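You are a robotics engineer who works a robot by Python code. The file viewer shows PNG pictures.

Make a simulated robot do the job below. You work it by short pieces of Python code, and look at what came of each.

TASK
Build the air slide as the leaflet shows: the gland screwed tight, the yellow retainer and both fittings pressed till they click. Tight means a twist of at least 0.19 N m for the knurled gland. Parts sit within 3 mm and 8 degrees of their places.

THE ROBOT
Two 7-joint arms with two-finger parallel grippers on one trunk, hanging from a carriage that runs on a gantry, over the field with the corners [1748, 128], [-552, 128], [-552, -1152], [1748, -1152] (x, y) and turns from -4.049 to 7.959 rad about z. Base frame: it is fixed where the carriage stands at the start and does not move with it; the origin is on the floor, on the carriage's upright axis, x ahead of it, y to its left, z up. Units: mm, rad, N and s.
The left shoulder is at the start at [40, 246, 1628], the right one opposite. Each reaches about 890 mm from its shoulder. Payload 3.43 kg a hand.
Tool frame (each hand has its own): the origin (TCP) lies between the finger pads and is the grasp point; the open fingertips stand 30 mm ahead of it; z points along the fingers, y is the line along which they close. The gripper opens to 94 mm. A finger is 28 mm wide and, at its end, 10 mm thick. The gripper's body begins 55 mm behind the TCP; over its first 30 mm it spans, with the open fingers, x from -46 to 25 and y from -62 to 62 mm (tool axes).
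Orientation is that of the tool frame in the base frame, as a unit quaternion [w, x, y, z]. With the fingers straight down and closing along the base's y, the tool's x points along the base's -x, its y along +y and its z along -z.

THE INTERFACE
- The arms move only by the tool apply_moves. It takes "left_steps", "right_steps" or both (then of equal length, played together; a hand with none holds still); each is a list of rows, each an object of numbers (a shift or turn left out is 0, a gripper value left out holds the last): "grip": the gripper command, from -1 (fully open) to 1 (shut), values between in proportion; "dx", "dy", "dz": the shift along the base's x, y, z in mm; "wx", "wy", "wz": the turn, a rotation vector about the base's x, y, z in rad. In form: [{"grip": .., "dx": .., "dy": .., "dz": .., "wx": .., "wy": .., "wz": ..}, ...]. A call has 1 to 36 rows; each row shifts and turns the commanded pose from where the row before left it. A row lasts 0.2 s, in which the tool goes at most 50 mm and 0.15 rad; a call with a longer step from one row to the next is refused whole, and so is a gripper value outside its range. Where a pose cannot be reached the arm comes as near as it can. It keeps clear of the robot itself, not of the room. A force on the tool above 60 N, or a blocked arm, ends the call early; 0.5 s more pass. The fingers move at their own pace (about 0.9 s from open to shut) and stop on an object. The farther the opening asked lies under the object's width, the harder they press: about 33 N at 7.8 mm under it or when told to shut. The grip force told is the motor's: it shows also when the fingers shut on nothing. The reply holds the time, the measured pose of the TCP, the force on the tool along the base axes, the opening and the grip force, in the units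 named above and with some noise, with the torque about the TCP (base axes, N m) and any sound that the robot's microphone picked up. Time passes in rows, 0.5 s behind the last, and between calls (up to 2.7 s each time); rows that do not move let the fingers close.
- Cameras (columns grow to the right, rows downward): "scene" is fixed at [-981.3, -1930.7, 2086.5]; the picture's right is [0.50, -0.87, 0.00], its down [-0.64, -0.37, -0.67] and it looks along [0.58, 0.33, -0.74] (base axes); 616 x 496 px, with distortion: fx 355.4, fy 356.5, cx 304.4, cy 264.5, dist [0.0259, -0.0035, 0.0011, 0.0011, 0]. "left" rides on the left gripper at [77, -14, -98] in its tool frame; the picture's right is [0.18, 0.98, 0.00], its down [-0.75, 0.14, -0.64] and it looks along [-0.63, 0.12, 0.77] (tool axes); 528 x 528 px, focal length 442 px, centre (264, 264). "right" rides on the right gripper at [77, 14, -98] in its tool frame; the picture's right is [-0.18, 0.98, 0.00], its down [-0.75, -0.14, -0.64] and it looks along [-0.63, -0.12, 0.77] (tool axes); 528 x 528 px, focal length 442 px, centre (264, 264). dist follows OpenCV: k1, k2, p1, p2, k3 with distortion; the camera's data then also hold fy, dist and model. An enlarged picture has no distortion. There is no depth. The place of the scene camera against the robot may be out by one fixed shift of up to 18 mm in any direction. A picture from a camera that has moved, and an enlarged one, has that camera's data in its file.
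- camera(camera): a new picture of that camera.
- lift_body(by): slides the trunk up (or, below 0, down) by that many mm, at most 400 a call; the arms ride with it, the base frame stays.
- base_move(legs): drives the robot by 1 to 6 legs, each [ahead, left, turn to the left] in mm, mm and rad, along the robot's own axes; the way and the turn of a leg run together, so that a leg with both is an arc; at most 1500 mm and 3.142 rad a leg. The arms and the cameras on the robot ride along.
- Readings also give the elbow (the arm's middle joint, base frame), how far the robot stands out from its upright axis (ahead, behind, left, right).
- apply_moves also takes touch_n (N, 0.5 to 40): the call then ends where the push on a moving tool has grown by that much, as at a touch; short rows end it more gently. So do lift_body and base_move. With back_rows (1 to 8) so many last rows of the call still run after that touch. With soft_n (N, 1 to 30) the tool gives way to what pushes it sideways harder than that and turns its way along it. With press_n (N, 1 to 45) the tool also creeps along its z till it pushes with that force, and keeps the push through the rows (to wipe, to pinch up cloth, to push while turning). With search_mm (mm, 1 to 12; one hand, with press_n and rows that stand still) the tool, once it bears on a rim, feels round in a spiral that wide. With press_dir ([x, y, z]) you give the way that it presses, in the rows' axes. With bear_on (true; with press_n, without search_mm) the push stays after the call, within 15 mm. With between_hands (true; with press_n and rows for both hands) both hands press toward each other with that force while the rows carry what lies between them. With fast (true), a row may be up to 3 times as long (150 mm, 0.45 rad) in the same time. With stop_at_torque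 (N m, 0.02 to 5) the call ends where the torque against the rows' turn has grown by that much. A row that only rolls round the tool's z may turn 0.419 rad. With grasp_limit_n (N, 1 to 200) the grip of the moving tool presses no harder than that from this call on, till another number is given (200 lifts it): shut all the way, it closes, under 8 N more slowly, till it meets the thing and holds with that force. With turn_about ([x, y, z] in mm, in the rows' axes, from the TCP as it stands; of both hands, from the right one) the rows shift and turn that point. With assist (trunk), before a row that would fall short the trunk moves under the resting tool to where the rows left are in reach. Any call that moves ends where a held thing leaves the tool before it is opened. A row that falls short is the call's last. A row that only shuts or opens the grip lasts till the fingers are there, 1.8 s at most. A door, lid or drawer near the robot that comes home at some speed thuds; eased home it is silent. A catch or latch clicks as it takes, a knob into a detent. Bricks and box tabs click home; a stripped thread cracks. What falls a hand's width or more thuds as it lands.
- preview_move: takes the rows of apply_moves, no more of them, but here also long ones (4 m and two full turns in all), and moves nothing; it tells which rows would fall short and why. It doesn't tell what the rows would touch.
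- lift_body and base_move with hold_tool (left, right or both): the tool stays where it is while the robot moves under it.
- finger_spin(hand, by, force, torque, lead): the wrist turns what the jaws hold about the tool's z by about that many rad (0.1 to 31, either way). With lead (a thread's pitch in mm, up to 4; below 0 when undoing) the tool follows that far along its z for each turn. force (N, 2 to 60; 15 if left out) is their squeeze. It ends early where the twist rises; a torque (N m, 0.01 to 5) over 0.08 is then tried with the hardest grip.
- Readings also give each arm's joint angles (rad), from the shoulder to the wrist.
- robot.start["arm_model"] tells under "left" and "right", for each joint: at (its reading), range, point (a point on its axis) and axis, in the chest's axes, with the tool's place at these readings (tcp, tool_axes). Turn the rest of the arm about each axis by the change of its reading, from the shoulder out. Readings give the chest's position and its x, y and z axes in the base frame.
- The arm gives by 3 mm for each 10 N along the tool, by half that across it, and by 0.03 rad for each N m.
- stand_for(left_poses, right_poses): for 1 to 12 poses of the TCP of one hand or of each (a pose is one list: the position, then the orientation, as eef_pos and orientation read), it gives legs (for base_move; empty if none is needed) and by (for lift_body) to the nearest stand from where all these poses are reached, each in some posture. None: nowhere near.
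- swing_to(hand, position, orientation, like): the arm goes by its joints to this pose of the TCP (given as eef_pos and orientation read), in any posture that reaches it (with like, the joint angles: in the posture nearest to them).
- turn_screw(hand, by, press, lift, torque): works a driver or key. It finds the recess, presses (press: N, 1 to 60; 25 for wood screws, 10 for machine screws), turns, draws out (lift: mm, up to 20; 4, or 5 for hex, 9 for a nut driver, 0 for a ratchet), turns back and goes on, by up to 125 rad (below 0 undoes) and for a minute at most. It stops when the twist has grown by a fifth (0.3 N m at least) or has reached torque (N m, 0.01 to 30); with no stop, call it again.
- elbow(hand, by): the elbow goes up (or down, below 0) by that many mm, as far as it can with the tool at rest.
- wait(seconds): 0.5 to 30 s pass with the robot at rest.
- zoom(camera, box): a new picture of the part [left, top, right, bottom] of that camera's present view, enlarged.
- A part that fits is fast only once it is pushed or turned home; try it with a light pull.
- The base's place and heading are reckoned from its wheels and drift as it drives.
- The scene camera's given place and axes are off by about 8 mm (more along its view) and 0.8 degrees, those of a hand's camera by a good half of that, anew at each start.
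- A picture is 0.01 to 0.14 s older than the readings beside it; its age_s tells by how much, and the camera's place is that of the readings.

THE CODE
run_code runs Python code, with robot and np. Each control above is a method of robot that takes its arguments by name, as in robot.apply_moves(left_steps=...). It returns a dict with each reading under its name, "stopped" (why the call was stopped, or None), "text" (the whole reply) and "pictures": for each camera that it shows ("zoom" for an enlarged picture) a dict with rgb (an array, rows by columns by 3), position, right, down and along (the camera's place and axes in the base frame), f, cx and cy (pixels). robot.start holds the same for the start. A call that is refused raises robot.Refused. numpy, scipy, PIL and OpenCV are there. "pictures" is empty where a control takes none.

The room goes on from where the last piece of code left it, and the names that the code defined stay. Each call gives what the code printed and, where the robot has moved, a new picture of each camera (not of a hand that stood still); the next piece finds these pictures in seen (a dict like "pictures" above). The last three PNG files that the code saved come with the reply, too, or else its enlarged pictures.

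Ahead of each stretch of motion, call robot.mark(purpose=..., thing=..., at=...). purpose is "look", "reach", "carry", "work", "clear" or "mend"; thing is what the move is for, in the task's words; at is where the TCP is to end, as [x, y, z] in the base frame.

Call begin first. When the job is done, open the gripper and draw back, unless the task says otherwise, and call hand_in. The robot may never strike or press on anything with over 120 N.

Request:
begin()

```text
The code runs in /workdir/runs/start0.
clock: 0.0
left_eef_pos: [216.4, 237.9, 1181.1]
left_orientation: [0.001, 0.0, 1.0, 0.0]
left_wrist_force: [0.5, 0.0, 0.3]
left_wrist_torque: [0.01, 0.02, -0.01]
left_finger_gap: 93.8
left_grasp_force: 0.0
left_joint angles: [-0.66, 0.103, -0.098, 2.403, 0.126, -1.738, 0.016]
left_elbow: [-141.0, 276.7, 1342.5]
right_eef_pos: [463.0, 5.3, 1163.7]
right_orientation: [0.0, 0.0, 1.0, 0.0]
right_wrist_force: [0.5, 0.1, 0.4]
right_wrist_torque: [0.0, -0.03, 0.01]
right_finger_gap: 93.8
right_grasp_force: 0.1
right_joint angles: [0.274, -0.143, -0.553, 1.459, 0.129, -1.768, 0.443]
right_elbow: [156.3, -179.9, 1316.6]
trunk travel left (down, up): [-781.0, 0.0]
robot x, y, heading: [-1.0, 1.1, 0.0]
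stands out: [515.0, 212.0, 334.0, 311.0]
chest position: [0.1, 0.2, 1629.1]
chest axes: [[1.0, 0.0, 0.0], [0.0, 1.0, 0.0], [0.0, 0.0, 1.0]]
at 0 s; pictures: scene, right, left
```

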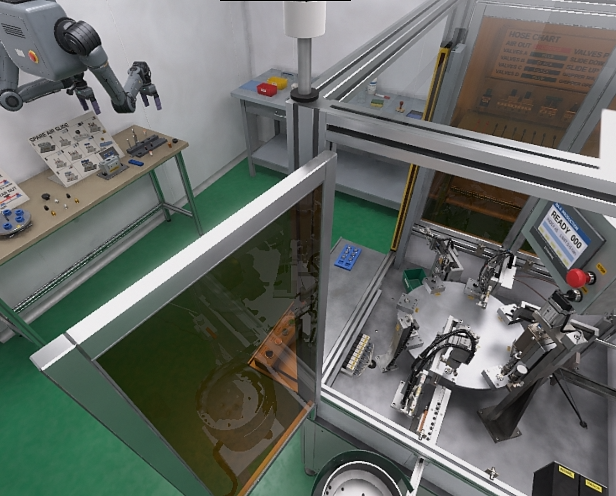

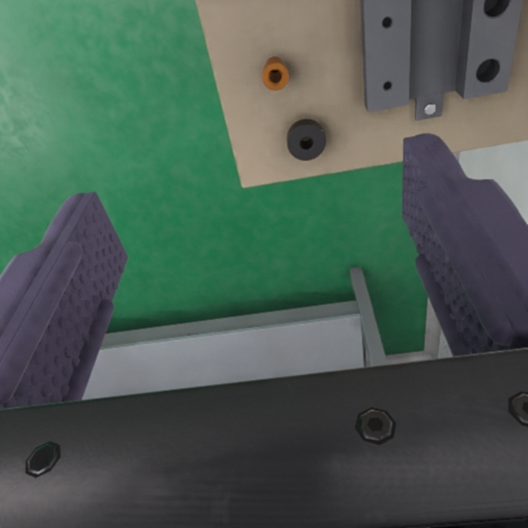

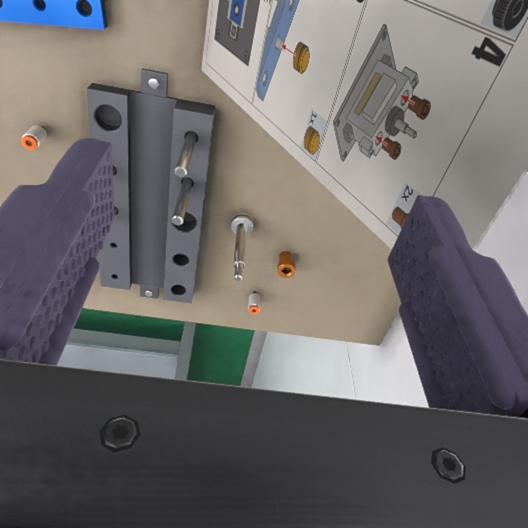

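```python
from PIL import Image
import cv2, json
print(robot.start.keys())
print(robot.start['text'])
print(robot.start['arm_model'])
def save(p,name):
    Image.fromarray(np.asarray(p['rgb']).astype(np.uint8)).save(name)
for k,p in robot.start['pictures'].items():
    print(k,{a:b for a,b in p.items() if a!='rgb'})
z1=robot.zoom(camera='scene',box=[0,80,200,260])
z2=robot.zoom(camera='scene',box=[25,105,125,190])
z3=robot.zoom(camera='scene',box=[90,115,190,195])
for i,z in enumerate((z1,z2,z3)):
    p=z['pictures']['zoom']; print(p['rgb'].shape,{a:b for a,b in p.items() if a!='rgb'}); save(p,f'z{i}.png')
```

```text
dict_keys(['stopped', 'text', 'clock', 'left_eef_pos', 'left_orientation', 'left_wrist_force', 'left_wrist_torque', 'left_finger_gap', 'left_grasp_force', 'left_joint angles', 'left_elbow', 'right_eef_pos', 'right_orientation', 'right_wrist_force', 'right_wrist_torque', 'right_finger_gap', 'right_grasp_force', 'right_joint angles', 'right_elbow', 'trunk travel left (down, up)', 'robot x, y, heading', 'stands out', 'chest position', 'chest axes', 'pictures', 'arm_model'])
clock: 0.0
left_eef_pos: [216.4, 237.9, 1181.1]
left_orientation: [0.001, 0.0, 1.0, 0.0]
left_wrist_force: [0.5, 0.0, 0.3]
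left_wrist_torque: [0.01, 0.02, -0.01]
left_finger_gap: 93.8
left_grasp_force: 0.0
left_joint angles: [-0.66, 0.103, -0.098, 2.403, 0.126, -1.738, 0.016]
left_elbow: [-141.0, 276.7, 1342.5]
right_eef_pos: [463.0, 5.3, 1163.7]
right_orientation: [0.0, 0.0, 1.0, 0.0]
right_wrist_force: [0.5, 0.1, 0.4]
right_wrist_torque: [0.0, -0.03, 0.01]
right_finger_gap: 93.8
right_grasp_force: 0.1
right_joint angles: [0.274, -0.143, -0.553, 1.459, 0.129, -1.768, 0.443]
right_elbow: [156.3, -179.9, 1316.6]
trunk travel left (down, up): [-781.0, 0.0]
robot x, y, heading: [-1.0, 1.1, 0.0]
stands out: [515.0, 212.0, 334.0, 311.0]
chest position: [0.1, 0.2, 1629.1]
chest axes: [[1.0, 0.0, 0.0], [0.0, 1.0, 0.0], [0.0, 0.0, 1.0]]
{'left': {'at': [-0.65939, 0.10263, -0.09739, 2.40262, 0.12584, -1.738, 0.01571], 'range': [[-1.15192, 2.96706], [-0.40143, 2.56563], [-2.56563, 2.56563], [0.03491, 2.51327], [-1.46608, 1.46608], [-2.00713, 2.00713], [-3.00197, 3.00197]], 'point': [[40.0, 173.2, 0.0], [40.0, 246.2, 0.0], [-21.9, 256.6, -79.9], [-142.1, 277.8, -285.7], [139.4, 237.9, -269.8], [216.5, 236.7, -256.7], [216.5, 236.7, -311.7]], 'axis': [[0.0, -1.0, 0.0], [0.7904, 0.0, -0.6126], [0.6094, -0.1024, 0.7862], [-0.1393, -0.99, -0.0209], [-0.1665, 0.0026, 0.986], [-0.0157, -0.9999, -0.0001], [0.0, -0.0001, 1.0]], 'slides': [False, False, False, False, False, False, False], 'tcp': [216.5, 236.7, -446.7], 'tool_axes': [[-1.0, 0.0, 0.0], [0.0, 1.0, 0.0001], [0.0, 0.0001, -1.0]]}, 'right': {'at': [0.27332, -0.14312, -0.55397, 1.45962, 0.12933, -1.76784, 0.44296], 'range': [[-1.15192, 2.96706], [-0.40143, 2.56563], [-2.56563, 2.56563], [0.03491, 2.51327], [-1.46608, 1.46608], [-2.00713, 2.00713], [-3.00197, 3.00197]], 'point': [[40.0, -173.2, 0.0], [40.0, -246.2, 0.0], [67.1, -231.7, -96.9], [155.5,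 -181.6, -313.4], [394.0, -28.0, -289.2], [463.3, 4.8, -273.9], [463.3, 4.8, -328.9]], 'axis': [[0.0, -1.0, 0.0], [-0.9629, 0.0, -0.2699], [0.2671, 0.1426, -0.9531], [0.5393, -0.8417, 0.0252], [0.1768, 0.0839, -0.9807], [0.4286, -0.9035, 0.0], [0.0, 0.0, -1.0]], 'slides': [False, False, False, False, False, False, False], 'tcp': [463.3, 4.8, -463.9], 'tool_axes': [[-1.0, 0.0, 0.0], [0.0, 1.0, 0.0], [0.0, 0.0, -1.0]]}}
scene {'position': array([ -981.3, -1930.7,  2086.5]), 'right': array([ 0.4974, -0.8675,  0.    ]), 'down': array([-0.6418, -0.368 , -0.6728]), 'along': array([ 0.5837,  0.3347, -0.7398]), 'f': 355.4, 'cx': 304.4, 'cy': 264.5, 'fy': 356.5, 'dist': array([ 0.0259, -0.0035,  0.0011,  0.0011,  0.    ]), 'model': 'radial', 'age_s': 0.038}
right {'position': array([ 385.5,   19. , 1262.3]), 'right': array([0.1853, 0.9827, 0.0013]), 'down': array([ 0.7527, -0.1427,  0.6428]), 'along': array([ 0.6318, -0.1181, -0.7661]), 'f': 441.5, 'cx': 264.0, 'cy': 264.0, 'age_s': 0.033}
left {'position': array([ 141.3,  222.4, 1277.7]), 'right': array([-0.1839,  0.9829,  0.0011]), 'down': array([0.7529, 0.1401, 0.643 ]), 'along': array([ 0.632 ,  0.1191, -0.7658]), 'f': 441.5, 'cx': 264.0, 'cy': 264.0, 'age_s': 0.029}
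(500, 616, 3) {'position': array([ -981.3, -1930.7,  2086.5]), 'right': array([ 0.4974, -0.8675,  0.    ]), 'down': array([-0.6418, -0.368 , -0.6728]), 'along': array([ 0.5837,  0.3347, -0.7398]), 'f': 997.7, 'cx': 875.1, 'cy': 513.1, 'age_s': 0.038}
(500, 616, 3) {'position': array([ -981.3, -1930.7,  2086.5]), 'right': array([ 0.4974, -0.8675,  0.    ]), 'down': array([-0.6418, -0.368 , -0.6728]), 'along': array([ 0.5837,  0.3347, -0.7398]), 'f': 2111.2, 'cx': 1656.4, 'cy': 937.4, 'age_s': 0.038}
(500, 616, 3) {'position': array([ -981.3, -1930.7,  2086.5]), 'right': array([ 0.4974, -0.8675,  0.    ]), 'down': array([-0.6418, -0.368 , -0.6728]), 'along': array([ 0.5837,  0.3347, -0.7398]), 'f': 2212.1, 'cx': 1325.0, 'cy': 926.2, 'age_s': 0.038}
at 0 s; pictures: z0.png, z1.png, z2.png
```

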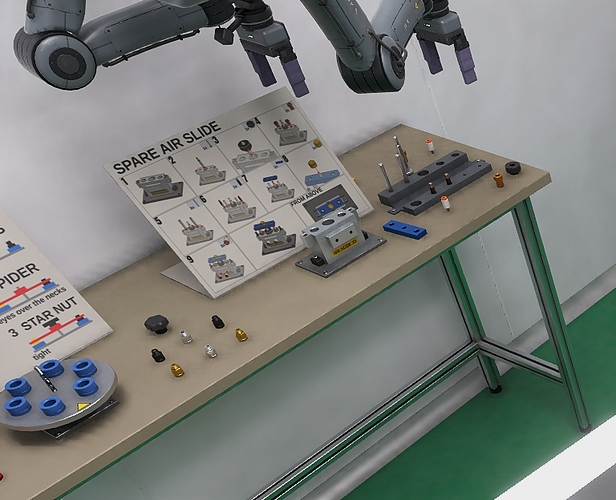

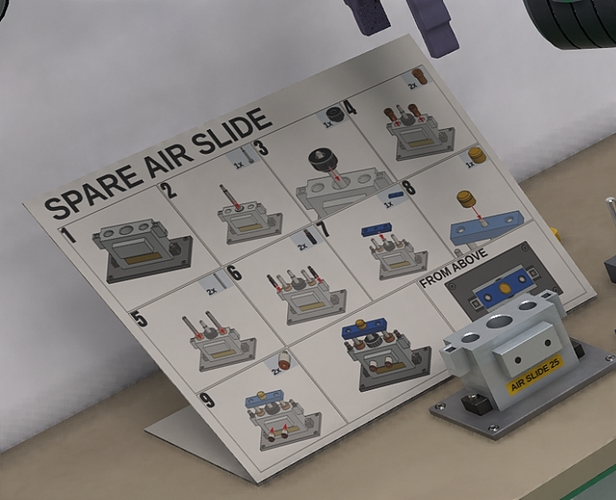

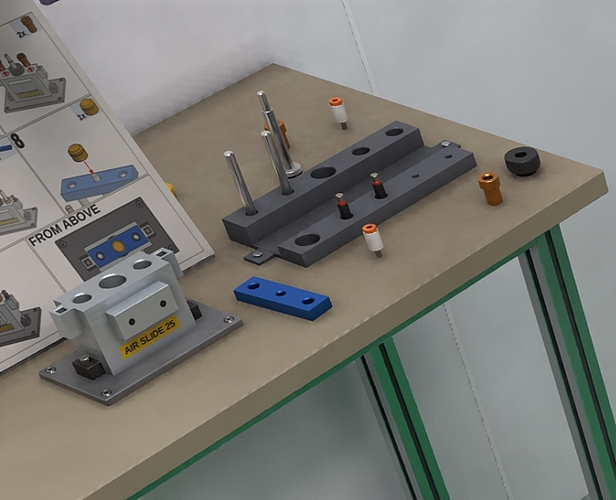

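```python
def zs(cam,box,name,scale=1):
    z=robot.zoom(camera=cam,box=box); p=z['pictures']['zoom']
    im=Image.fromarray(np.asarray(p['rgb']).astype(np.uint8))
    if scale!=1: im=im.resize((int(im.width*scale),int(im.height*scale)),Image.LANCZOS)
    im.save(name); return p
a=zs('scene',[30,125,80,165],'z0.png',1.6)
b=zs('scene',[65,110,115,150],'z1.png',1.6)
c=zs('scene',[50,148,100,188],'z2.png',1.6)
```

```text
at 0 s; pictures: z0.png, z1.png, z2.png
```

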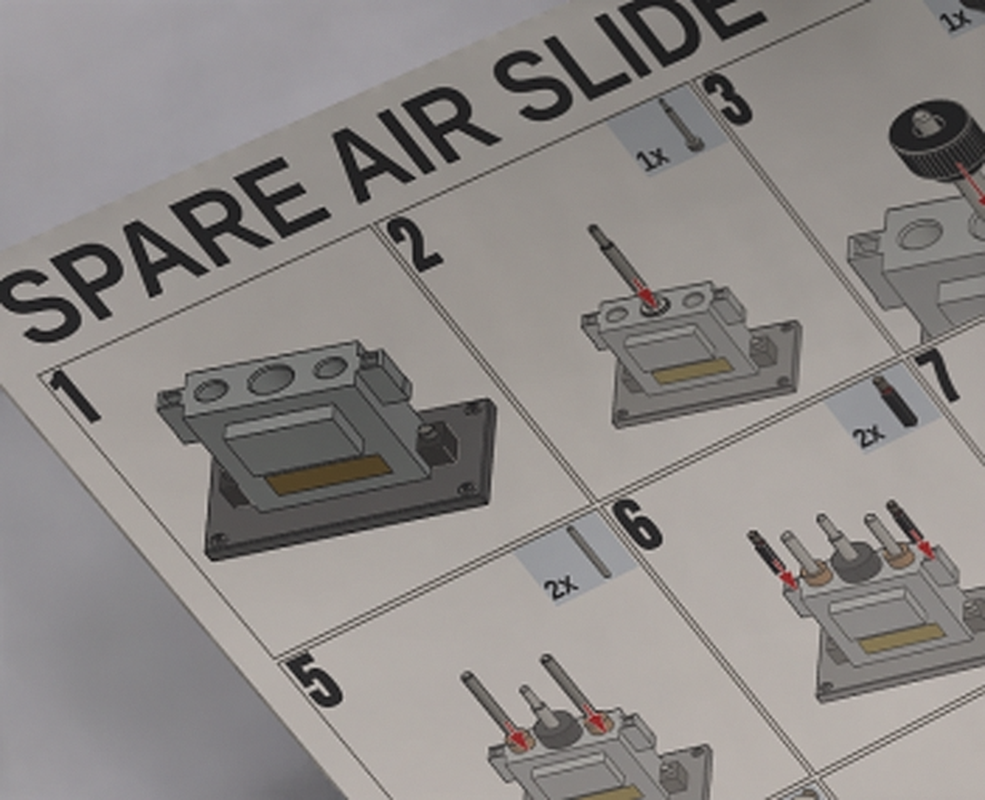

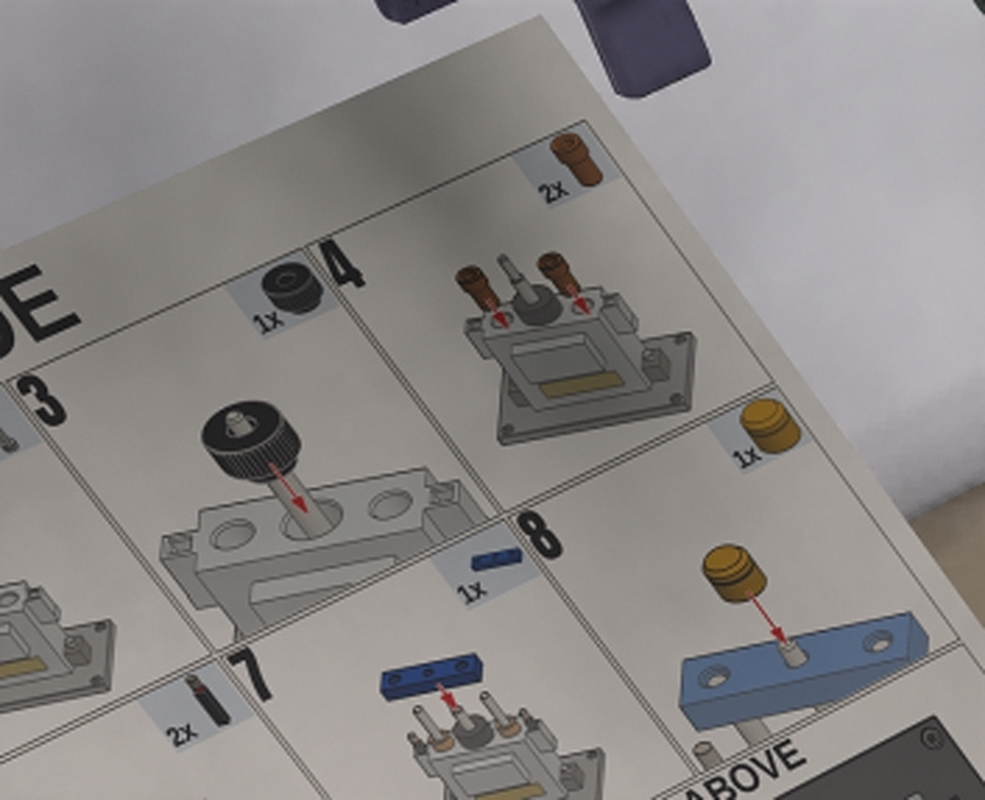

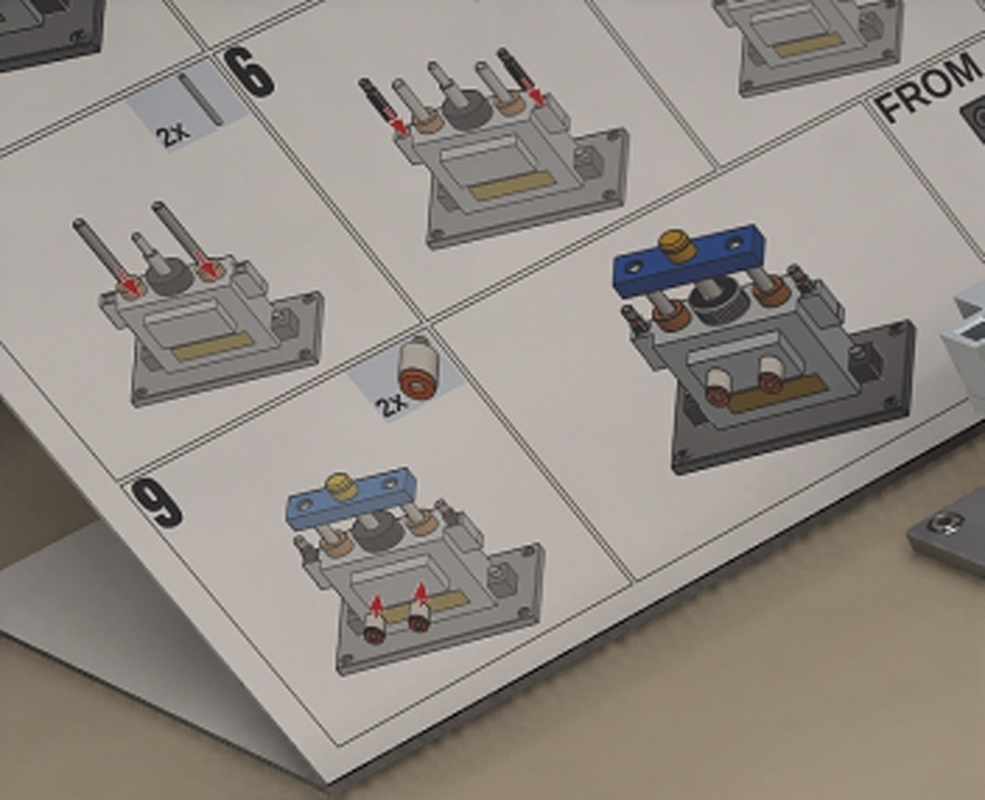

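```python
a=zs('left',[200,0,460,260],'z0.png',1.6)
b=zs('left',[70,60,330,320],'z1.png',1.6)
c=zs('right',[250,0,528,278],'z2.png',1.6)
```

```text
at 0 s; pictures: z0.png, z1.png, z2.png
```

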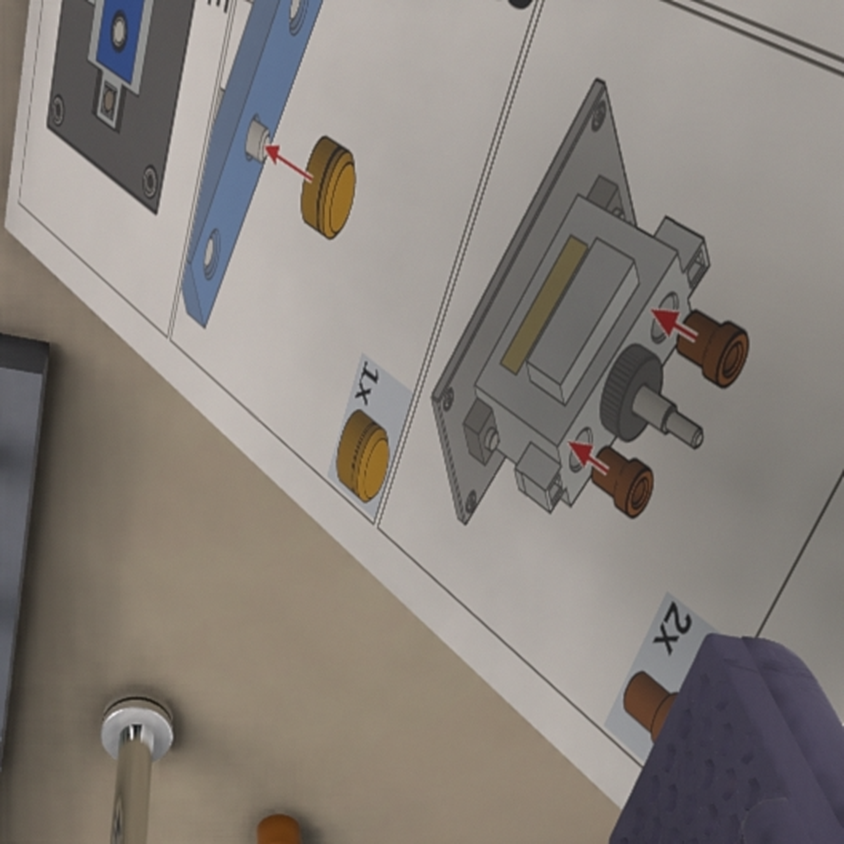

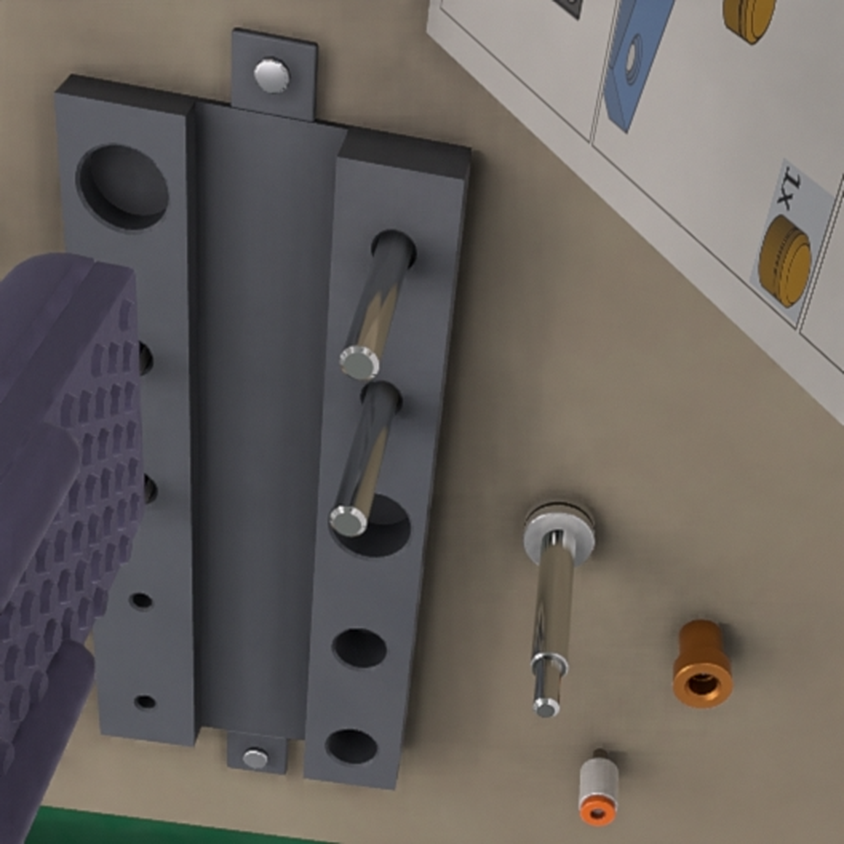

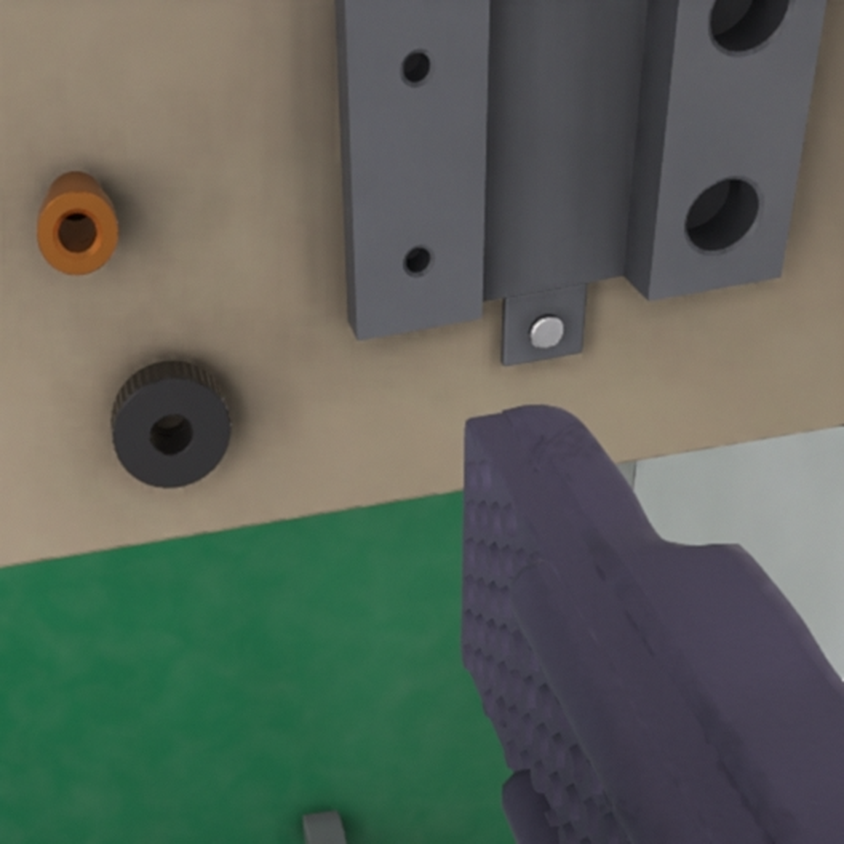

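```python
a=zs('scene',[108,130,148,162],'z0.png',1.6)
b=zs('scene',[94,150,134,182],'z1.png',1.6)
c=zs('scene',[140,122,190,162],'z2.png',1.6)
S0,S1,S2=a,b,c
```

```text
at 0 s; pictures: z0.png, z1.png, z2.png
```

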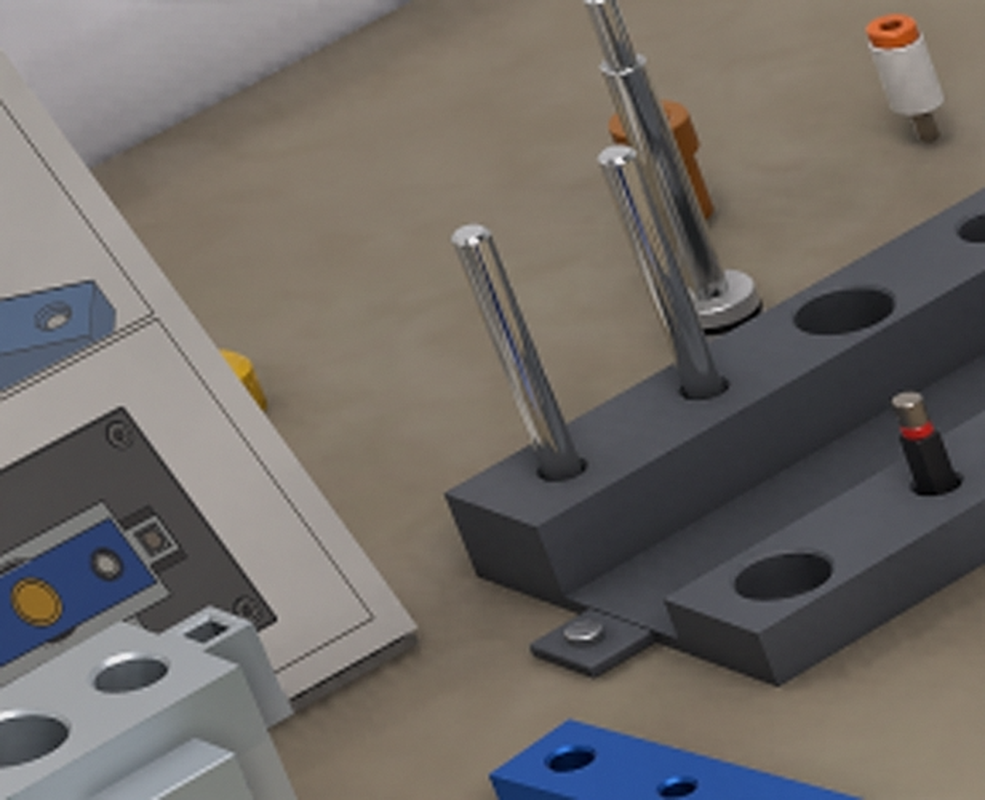

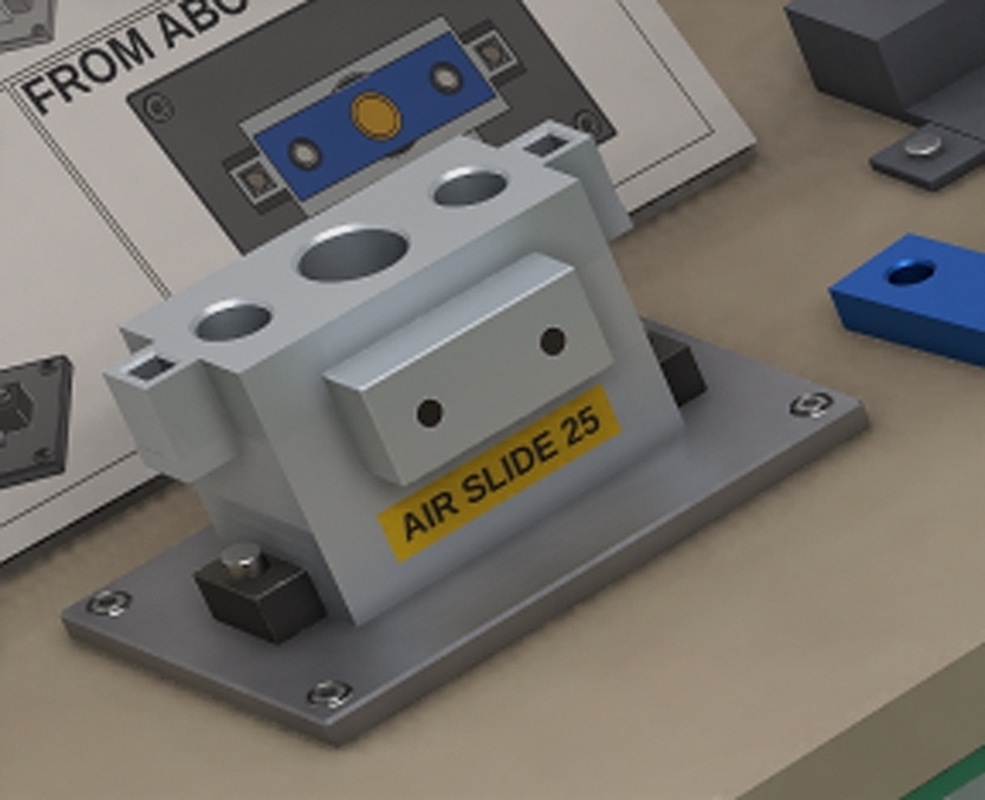

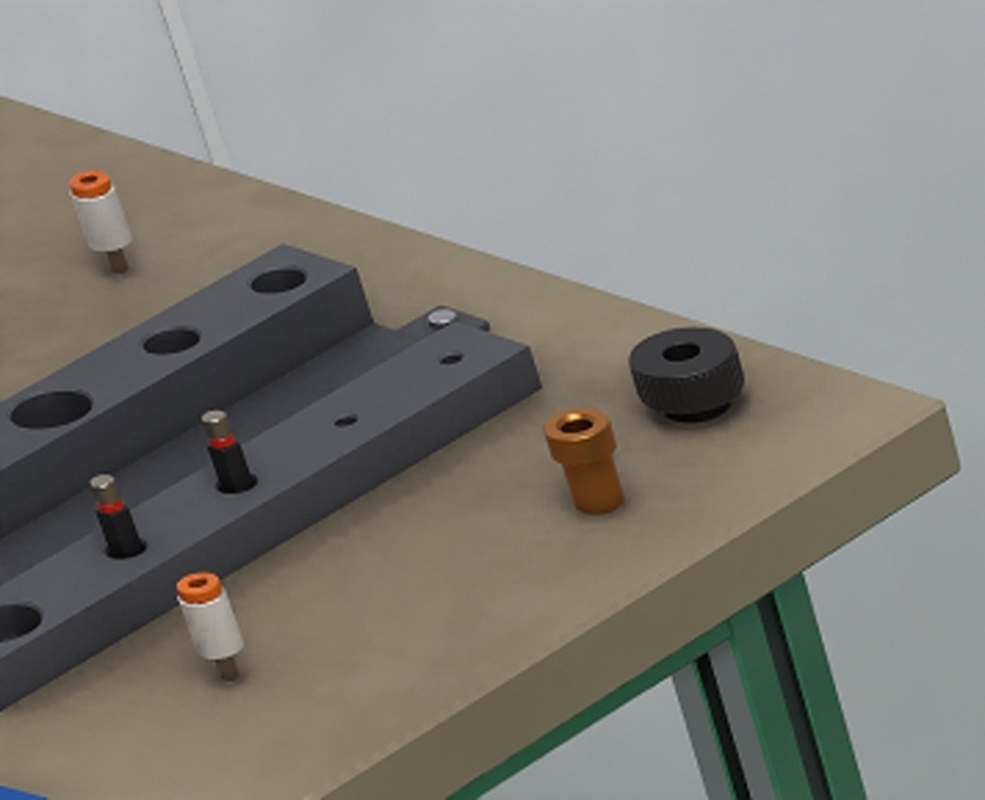

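```python
from scipy.spatial.transform import Rotation as Rot
from scipy.optimize import least_squares
np.set_printoptions(precision=2,suppress=True,linewidth=150)
def ray(p,u,v,s=1):
    if s!=1: u=(u+0.5)/s-0.5; v=(v+0.5)/s-0.5
    d=np.array(p['along'])+np.array(p['right'])*(u-p['cx'])/p['f']+np.array(p['down'])*(v-p['cy'])/p.get('fy',p['f'])
    return np.array(p['position'],float),d/np.linalg.norm(d)
def tri(rays):
    A=np.zeros((3,3));b=np.zeros(3)
    for o,d in rays:
        M=np.eye(3)-np.outer(d,d);A+=M;b+=M@o
    X=np.linalg.solve(A,b)
    return X,[round(float(np.linalg.norm(np.cross(X-o,d))),2) for o,d in rays]
def onz(r,z):
    o,d=r; return o+d*(z-o[2])/d[2]
def proj(p,X,s=1):
    X=np.asarray(X,float)-p['position']; w=X@p['along']
    uv=np.stack([p['cx']+p['f']*(X@p['right'])/w,p['cy']+p.get('fy',p['f'])*(X@p['down'])/w],-1)
    return (uv+0.5)*s-0.5
L1=robot.zoom(camera='left',box=[70,60,330,320])['pictures']['zoom']
R1=robot.zoom(camera='right',box=[250,0,528,278])['pictures']['zoom']
L0=robot.start['pictures']['left'];R0=robot.start['pictures']['right']
s=1.6
f={'screwfar':[(L1,255,758),(R1,546,331),(S2,442,317)],
'h1':[(L1,145,702),(R1,417,260),(S2,451,358)],
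'h2':[(L1,141,601),(R1,416,67),(S2,345,420)],
'H1':[(L1,351,746),(R1,722,214),(S2,278,280)],
'H2':[(L1,359,648),(R1,750,14),(S2,171,341)],
}
for k,v in f.items():
    print(k,tri([ray(p,u,w,s) for p,u,w in v[:2]]),tri([ray(p,u,w,s) for p,u,w in v]))
    X=tri([ray(p,u,w,s) for p,u,w in v[:2]])[0]; print('   scene offs',proj(S2,X,s)-v[2][1:])
```

```text
screwfar (array([567.84, 145.16, 852.46]), [2.34, 2.34]) (array([590.32, 146.2 , 812.81]), [14.87, 11.35, 11.38])
   scene offs [ -88.24 -109.15]
h1 (array([535.23, 104.38, 862.35]), [2.62, 2.62]) (array([555.06, 102.24, 824.08]), [14.5, 11.02, 10.34])
   scene offs [ -89.38 -108.76]
h2 (array([483.94, 104.53, 863.8 ]), [2.91, 2.91]) (array([500.98, 101.67, 825.22]), [14.0, 12.93, 10.19])
   scene offs [ -94.08 -111.12]
H1 (array([534.18, 185.25, 872.79]), [2.18, 2.18]) (array([556.18, 188.84, 832.41]), [14.92, 14.2, 12.91])
   scene offs [ -94.88 -113.73]
H2 (array([484.52, 185.32, 873.05]), [1.85, 1.85]) (array([502.85, 188.26, 833.28]), [13.94, 15.4, 12.98])
   scene offs [ -95.13 -115.33]
at 0 s; pictures: 014_zoom.png, 015_zoom.png
```

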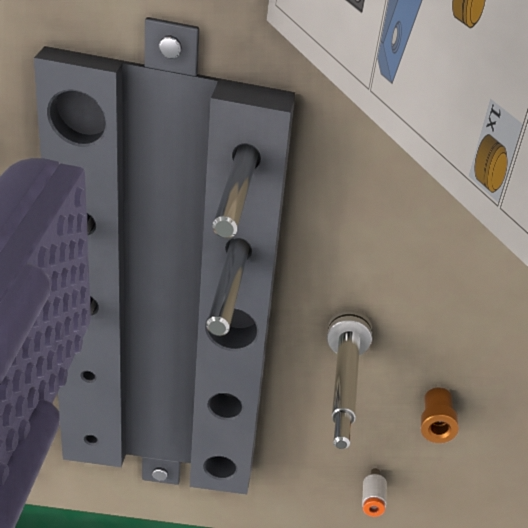

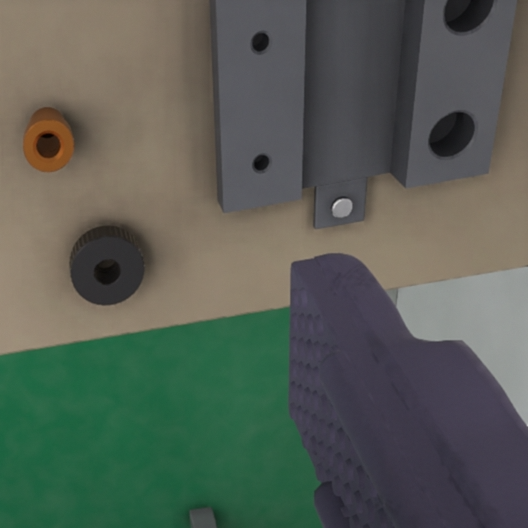

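```python
pts=[(tri([ray(p,u,w,s) for p,u,w in v[:2]])[0],v[2]) for v in f.values()]
def corr(p,rv):
    R=Rot.from_rotvec(rv).as_matrix(); q=dict(p)
    for k in('right','down','along'): q[k]=R@p[k]
    return q
def res(rv):
    return np.concatenate([proj(corr(o[0],rv),X,s)-o[1:] for X,o in pts]+[[rv@S2['along']*3000]])
rvS=least_squares(res,np.zeros(3)).x; print(rvS*57.3,res(rvS))
C0,C1,C2=[corr(p,rvS) for p in (S0,S1,S2)]
zt=846
print('piston top',tri([ray(L1,546,708,s),ray(C0,601,-2,s)]),'shoulder',tri([ray(L1,550,665,s),ray(C0,623,65,s)]),'disc',tri([ray(L1,559,538,s),ray(C0,712,293,s)]))
print('rod1 top',tri([ray(L1,359,362,s),ray(C0,472,235,s)]),'hole',tri([ray(L1,393,250,s),ray(C0,562,467,s)]))
print('rod2 top',tri([ray(L1,348,521,s),ray(C0,616,154,s)]),'hole',tri([ray(L1,381,399,s),ray(C0,704,386,s)]))
print('fit far top',tri([ray(L1,598,812,s),ray(C0,891,24,s)]),onz(ray(C0,929,136,s),zt))
print('bush far top',tri([ray(L1,703,684,s),ray(C0,652,122,s)]))
print('bush near top',tri([ray(R1,77,232,s),ray(C2,577,425,s)]),onz(ray(C2,598,500,s),zt))
print('gland top',tri([ray(R1,171,433,s),ray(C2,681,351,s)]))
print('fit near top',tri([ray(L0,30,142),ray(C2,198,582,s)]),onz(ray(C2,230,676,s),zt))
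print('near screw',tri([ray(L1,271,75,s),ray(C0,582,627,s)]))
print('leaflet corner',tri([ray(L1,428,33,s),ray(C0,418,632,s)]))
print('retainer',onz(ray(C0,230,365,s),zt+18),onz(ray(C0,243,400,s),zt))
for n,uv in dict(a=(62,615),b=(335,725),c=(864,403)).items(): print('baseplate',n,onz(ray(C1,*uv,s),zt+8))
for n,uv in dict(a=(357,625),b=(682,432)).items(): print('body bottom',n,onz(ray(C1,*uv,s),zt+8))
for z in (915,925,935):
  print(z,[onz(ray(C1,*uv,s),z) for uv in [(240,376),(578,181),(352,252),(232,319),(470,186),(152,370),(546,146)]])
print('table corner',tri([ray(R0,243,187),ray(C2,944,401,s)]), onz(ray(L0,381,345),zt))
print('blue',onz(ray(L0,84,8),zt+14),onz(ray(L0,39,3),zt+14),onz(ray(C0,569,758,s),zt+14),onz(ray(C0,677,786,s),zt+14))
Z=corr(z2['pictures']['zoom'],rvS)
print('leaflet bl',onz(ray(Z,259,485),zt))
for z in (1000,1030,1060,1090): print(z,onz(ray(Z,414,35),z),onz(ray(Z,22,204),z))
```

```text
[ 0.72 -0.43  0.36] [ 2.88  2.39  1.45  2.21 -2.2  -0.52 -1.42 -1.04 -0.6  -3.04  0.48]
piston top (array([435.9 , 251.65, 945.78]), [1.49, 1.49]) shoulder (array([435.05, 251.93, 926.35]), [1.31, 1.31]) disc (array([435.4 , 252.03, 856.99]), [0.39, 0.39])
rod1 top (array([331.09, 186.5 , 939.74]), [0.94, 0.94]) hole (array([330.68, 186.75, 871.8 ]), [0.74, 0.74])
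rod2 top (array([381.06, 186.75, 940.58]), [1.19, 1.19]) hole (array([381.16, 187.  , 872.03]), [0.99, 0.99])
fit far top (array([544.03, 285.28, 882.4 ]), [0.81, 0.81]) [544.88 288.01 846.  ]
bush far top (array([476.99, 313.24, 875.28]), [1.11, 1.11])
bush near top (array([502.89,   6.74, 878.46]), [0.6, 0.6]) [508.63  14.3  846.  ]
gland top (array([569.35,  25.18, 870.61]), [0.2, 0.2])
fit near top (array([360.72,  37.11, 880.86]), [0.22, 0.22]) [361.    37.89 846.  ]
near screw (array([293.16, 146.39, 853.38]), [0.37, 0.37])
leaflet corner (array([273.79, 189.61, 849.78]), [1.1, 1.1])
retainer [331.22 326.06 864.  ] [338.82 339.98 846.  ]
baseplate a [ 22.7  154.31 854.  ]
baseplate b [ 23.9   52.86 854.  ]
baseplate c [192.73  54.75 854.  ]
body bottom a [ 56.83  84.99 854.  ]
body bottom b [159.55  85.19 854.  ]
915 [array([ 66.05, 102.68, 915.  ]), array([171.38, 104.08, 915.  ]), array([119.36, 126.48, 915.  ]), array([ 82.89, 126.63, 915.  ]), array([155.97, 126.38, 915.  ]), array([ 57.  , 124.27, 915.  ]), array([179.07, 125.29, 915.  ])]
925 [array([ 57.11,  85.32, 925.  ]), array([161.54,  86.71, 925.  ]), array([109.97, 108.92, 925.  ]), array([ 73.81, 109.07, 925.  ]), array([146.26, 108.82, 925.  ]), array([ 48.14, 106.72, 925.  ]), array([169.17, 107.74, 925.  ])]
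935 [array([ 48.17,  67.97, 935.  ]), array([151.7 ,  69.34, 935.  ]), array([100.57,  91.36, 935.  ]), array([ 64.72,  91.51, 935.  ]), array([136.55,  91.26, 935.  ]), array([ 39.27,  89.18, 935.  ]), array([159.26,  90.19, 935.  ])]
table corner (array([617.02, -46.89, 848.67]), [0.06, 0.06]) [622.24 492.59 846.  ]
blue [240.46  89.34 860.  ] [243.54  53.12 860.  ] [237.67  85.66 860.  ] [242.11  49.73 860.  ]
leaflet bl [-147.34  201.98  846.  ]
1000 [ 421.77  593.76 1000.  ] [ -51.73  610.63 1000.  ]
1030 [ 383.03  524.05 1030.  ] [ -77.39  540.46 1030.  ]
1060 [ 344.29  454.35 1060.  ] [-103.06  470.29 1060.  ]
1090 [ 305.55  384.65 1090.  ] [-128.73  400.12 1090.  ]
at 0 s; pictures: none, as the robot has not moved
```

```python
a=zs('scene',[100,50,180,115],'z0.png',1.6)
b=zs('scene',[0,0,170,137],'z1.png',1.6)
c=zs('scene',[75,138,105,178],'z2.png',1.6)
AM=robot.start['arm_model']
def fk(hand,q,all=False):
    m=AM[hand];R=np.eye(3);t=np.zeros(3);P=[]
    for i in range(7):
        p=np.array(m['point'][i]);ax=np.array(m['axis'][i]);ax=ax/np.linalg.norm(ax)
        P.append(R@p+t)
        Ri=Rot.from_rotvec(ax*(q[i]-m['at'][i])).as_matrix()
        t=t+R@(p-Ri@p);R=R@Ri
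    T=R@np.array(m['tcp'])+t;RR=R@np.array(m['tool_axes']).T
    return (T,RR,P) if all else (T,RR)
def Rz(a): return Rot.from_rotvec([0,0,a]).as_matrix()
def Rx(a): return Rot.from_rotvec([a,0,0]).as_matrix()
def Ry(a): return Rot.from_rotvec([0,a,0]).as_matrix()
RD=np.diag([-1.,1,-1])
D=np.pi/180
def down(yaw): return Rz(yaw*D)@RD   # yaw 0: camera at -x; 90: camera at -y; 180: camera at +x
def ik(hand,P,R,stand,q0=None,w=0.02):
    x,y,h,z=stand; Rc=Rz(h); Pc=Rc.T@(np.array(P,float)-[x,y,z]); RR=Rc.T@R
    rg=np.array(AM[hand]['range']); q0=np.array(AM[hand]['at']) if q0 is None else np.clip(q0,rg[:,0]+1e-3,rg[:,1]-1e-3)
    def r(q):
        T,Rq=fk(hand,q); return np.concatenate([(T-Pc)/100,Rot.from_matrix(Rq@RR.T).as_rotvec()*2,w*(q-q0),0.03*((q-rg.mean(1))/(rg[:,1]-rg[:,0])*2)**5])
    o=least_squares(r,q0,bounds=(rg[:,0],rg[:,1]))
    T,Rq,PP=fk(hand,o.x,True)
    return o.x,np.linalg.norm(T-Pc),np.linalg.norm(Rot.from_matrix(Rq@RR.T).as_rotvec())/D,[Rc@p+[x,y,z] for p in PP]
poses={'piston':((435,252,935),down(180)),'body':((110,108,1050),down(180)),'bodyL':((48,108,970),down(180)),'gland':((569,25,885),down(180)),'bush2':((477,313,890),down(180)),
'plate':((243,51,880),down(97)),'ret':((335,326,880),Ry(20*D)@down(180)),
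'fitins45':((90,40,915),Rx(45*D)@down(90)),'fitp1':((361,51,885),Rx(-45*D)@down(90)),'fitp2':((544,300,885),Rx(-45*D)@down(90)),
'fitp1b':((347,37,885),Ry(-45*D)@down(180)),'fitp2b':((530,285,885),Ry(-45*D)@down(180)),'fitp1c':((375,37,885),Ry(45*D)@down(0)),'fitp2c':((558,285,885),Ry(45*D)@down(0)),
'fitinsTop':((90,40,915),Rx(60*D)@down(270)),'fitp1T':((361,51,885),Ry(30*D)@down(180)),'fitp2T':((555,285,885),Ry(30*D)@down(180))}
for stand in [(80,-300,np.pi/2,1450),(100,-250,np.pi/2,1500)]:
    print(stand)
    for k,(P,R) in poses.items():
        q,e,ea,PP=ik('right',P,R,stand,q0=np.array([0.3,0.3,0,1.3,0,-1.6,-1.0 if k!='fitinsTop' else -2.8])); print(f'{k:10s}',q,round(e,1),round(ea,1),PP[3].round())
```

```text
(80, -300, 1.5707963267948966, 1450)
piston     [ 0.41  0.11  0.25  1.16 -0.39 -1.58 -1.45] 0.0 0.0 [ 370.  -99. 1154.]
body       [ 0.15 -0.07 -0.54  1.83  0.04 -1.99 -1.06] 0.1 0.0 [ 287. -185. 1121.]
bodyL      [ 0.17 -0.12 -0.64  1.55  0.01 -1.75 -0.93] 0.0 0.0 [ 266. -180. 1125.]
gland      [-0.01 -0.    0.83  1.57 -0.67 -1.56 -1.72] 0.0 0.0 [ 349. -244. 1111.]
bush2      [ 0.8   0.22  0.12  0.38 -0.17 -1.19 -1.65] 0.2 0.0 [ 403.   -2. 1241.]
plate      [-0.17  0.05 -0.37  1.72  0.57 -1.54 -0.32] 0.0 0.0 [ 331. -288. 1111.]
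ret        [ 0.88  0.06  0.47  0.2  -0.02 -1.15 -1.88] 3.5 0.8 [ 360.   19. 1258.]
fitins45   [-0.39 -0.07 -0.77  1.71  0.85 -0.49 -0.19] 0.0 0.0 [ 280. -366. 1130.]
fitp1      [ 0.2   0.05  0.03  1.11  0.   -2.01 -0.06] 28.6 5.4 [ 343. -161. 1125.]
fitp2      [ 0.92  0.26 -0.04  0.18 -0.   -1.53 -0.27] 75.6 20.4 [ 414.   20. 1278.]
fitp1b     [ 0.19  0.51 -0.98  1.59 -0.14 -1.9  -0.57] 0.0 0.0 [ 468. -184. 1150.]
fitp2b     [ 0.76  0.26 -0.83  0.41  0.04 -1.24 -1.17] 0.2 0.0 [ 390.  -16. 1222.]
fitp1c     [ 0.17 -0.28  0.83  1.46  0.6  -2.01  0.21] 0.2 0.0 [ 256. -182. 1126.]
fitp2c     [ 0.84  0.4   1.01  0.18  0.   -1.39  0.77] 44.4 11.7 [ 482.  -24. 1261.]
fitinsTop  [-0.09  0.17 -1.26  1.54  1.17 -0.42 -2.92] 0.1 0.0 [ 355. -280. 1112.]
fitp1T     [ 0.1  -0.4   0.8   1.64  0.1  -1.79 -2.42] 0.1 0.0 [ 215. -206. 1133.]
fitp2T     [ 0.86  0.37  0.8   0.18 -0.   -1.29 -2.29] 26.2 6.6 [ 471.  -14. 1265.]
(100, -250, 1.5707963267948966, 1500)
piston     [ 0.25  0.09  0.22  1.24 -0.42 -1.5  -1.39] 0.0 0.0 [ 383.  -97. 1181.]
body       [ 0.03 -0.02 -0.64  1.84  0.01 -1.87 -0.94] 0.0 0.0 [ 322. -176. 1162.]
bodyL      [ 0.09 -0.09 -0.75  1.51  0.   -1.64 -0.82] 0.0 0.0 [ 296. -156. 1168.]
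gland      [-0.19  0.07  0.73  1.52 -0.87 -1.34 -1.43] 0.0 0.0 [ 390. -250. 1165.]
bush2      [ 0.57  0.21  0.1   0.61 -0.31 -1.19 -1.48] 0.1 0.0 [ 418.   -4. 1239.]
plate      [-0.28 -0.01 -0.37  1.65  0.57 -1.36 -0.33] 0.0 0.0 [ 330. -277. 1167.]
ret        [ 0.68  0.03  0.39  0.4  -0.27 -1.14 -1.65] 0.2 0.0 [ 368.   26. 1256.]
fitins45   [-0.44 -0.09 -0.79  1.54  0.82 -0.32 -0.08] 0.0 0.0 [ 292. -334. 1188.]
fitp1      [ 0.1   0.02  0.01  1.14  0.02 -2.01 -0.04] 3.8 0.8 [ 354. -146. 1166.]
fitp2      [ 0.83  0.24 -0.01  0.18 -0.   -1.49 -0.24] 66.4 17.8 [ 428.   54. 1302.]
fitp1b     [ 0.17  0.47 -1.13  1.49 -0.08 -1.83 -0.46] 0.0 0.0 [ 476. -142. 1193.]
fitp2b     [ 0.62  0.28 -0.87  0.53  0.08 -1.25 -1.1 ] 0.1 0.0 [ 416.   -1. 1241.]
fitp1c     [ 0.11 -0.27  0.8   1.34  0.95 -1.93 -0.16] 0.1 0.0 [ 278. -152. 1172.]
fitp2c     [ 0.74  0.38  1.06  0.18  0.   -1.36  0.7 ] 37.6 9.8 [ 496.    8. 1286.]
fitinsTop  [-0.17  0.07 -1.26  1.32  1.16 -0.25 -2.82] 0.0 0.0 [ 341. -260. 1163.]
fitp1T     [ 0.2  -0.4   1.27  1.43 -1.28 -1.7  -1.47] 0.5 0.1 [ 241. -138. 1185.]
fitp2T     [ 0.76  0.35  0.85  0.18 -0.01 -1.24 -2.34] 18.3 4.5 [ 485.   18. 1289.]
at 0 s; pictures: z0.png, z1.png, z2.png
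```

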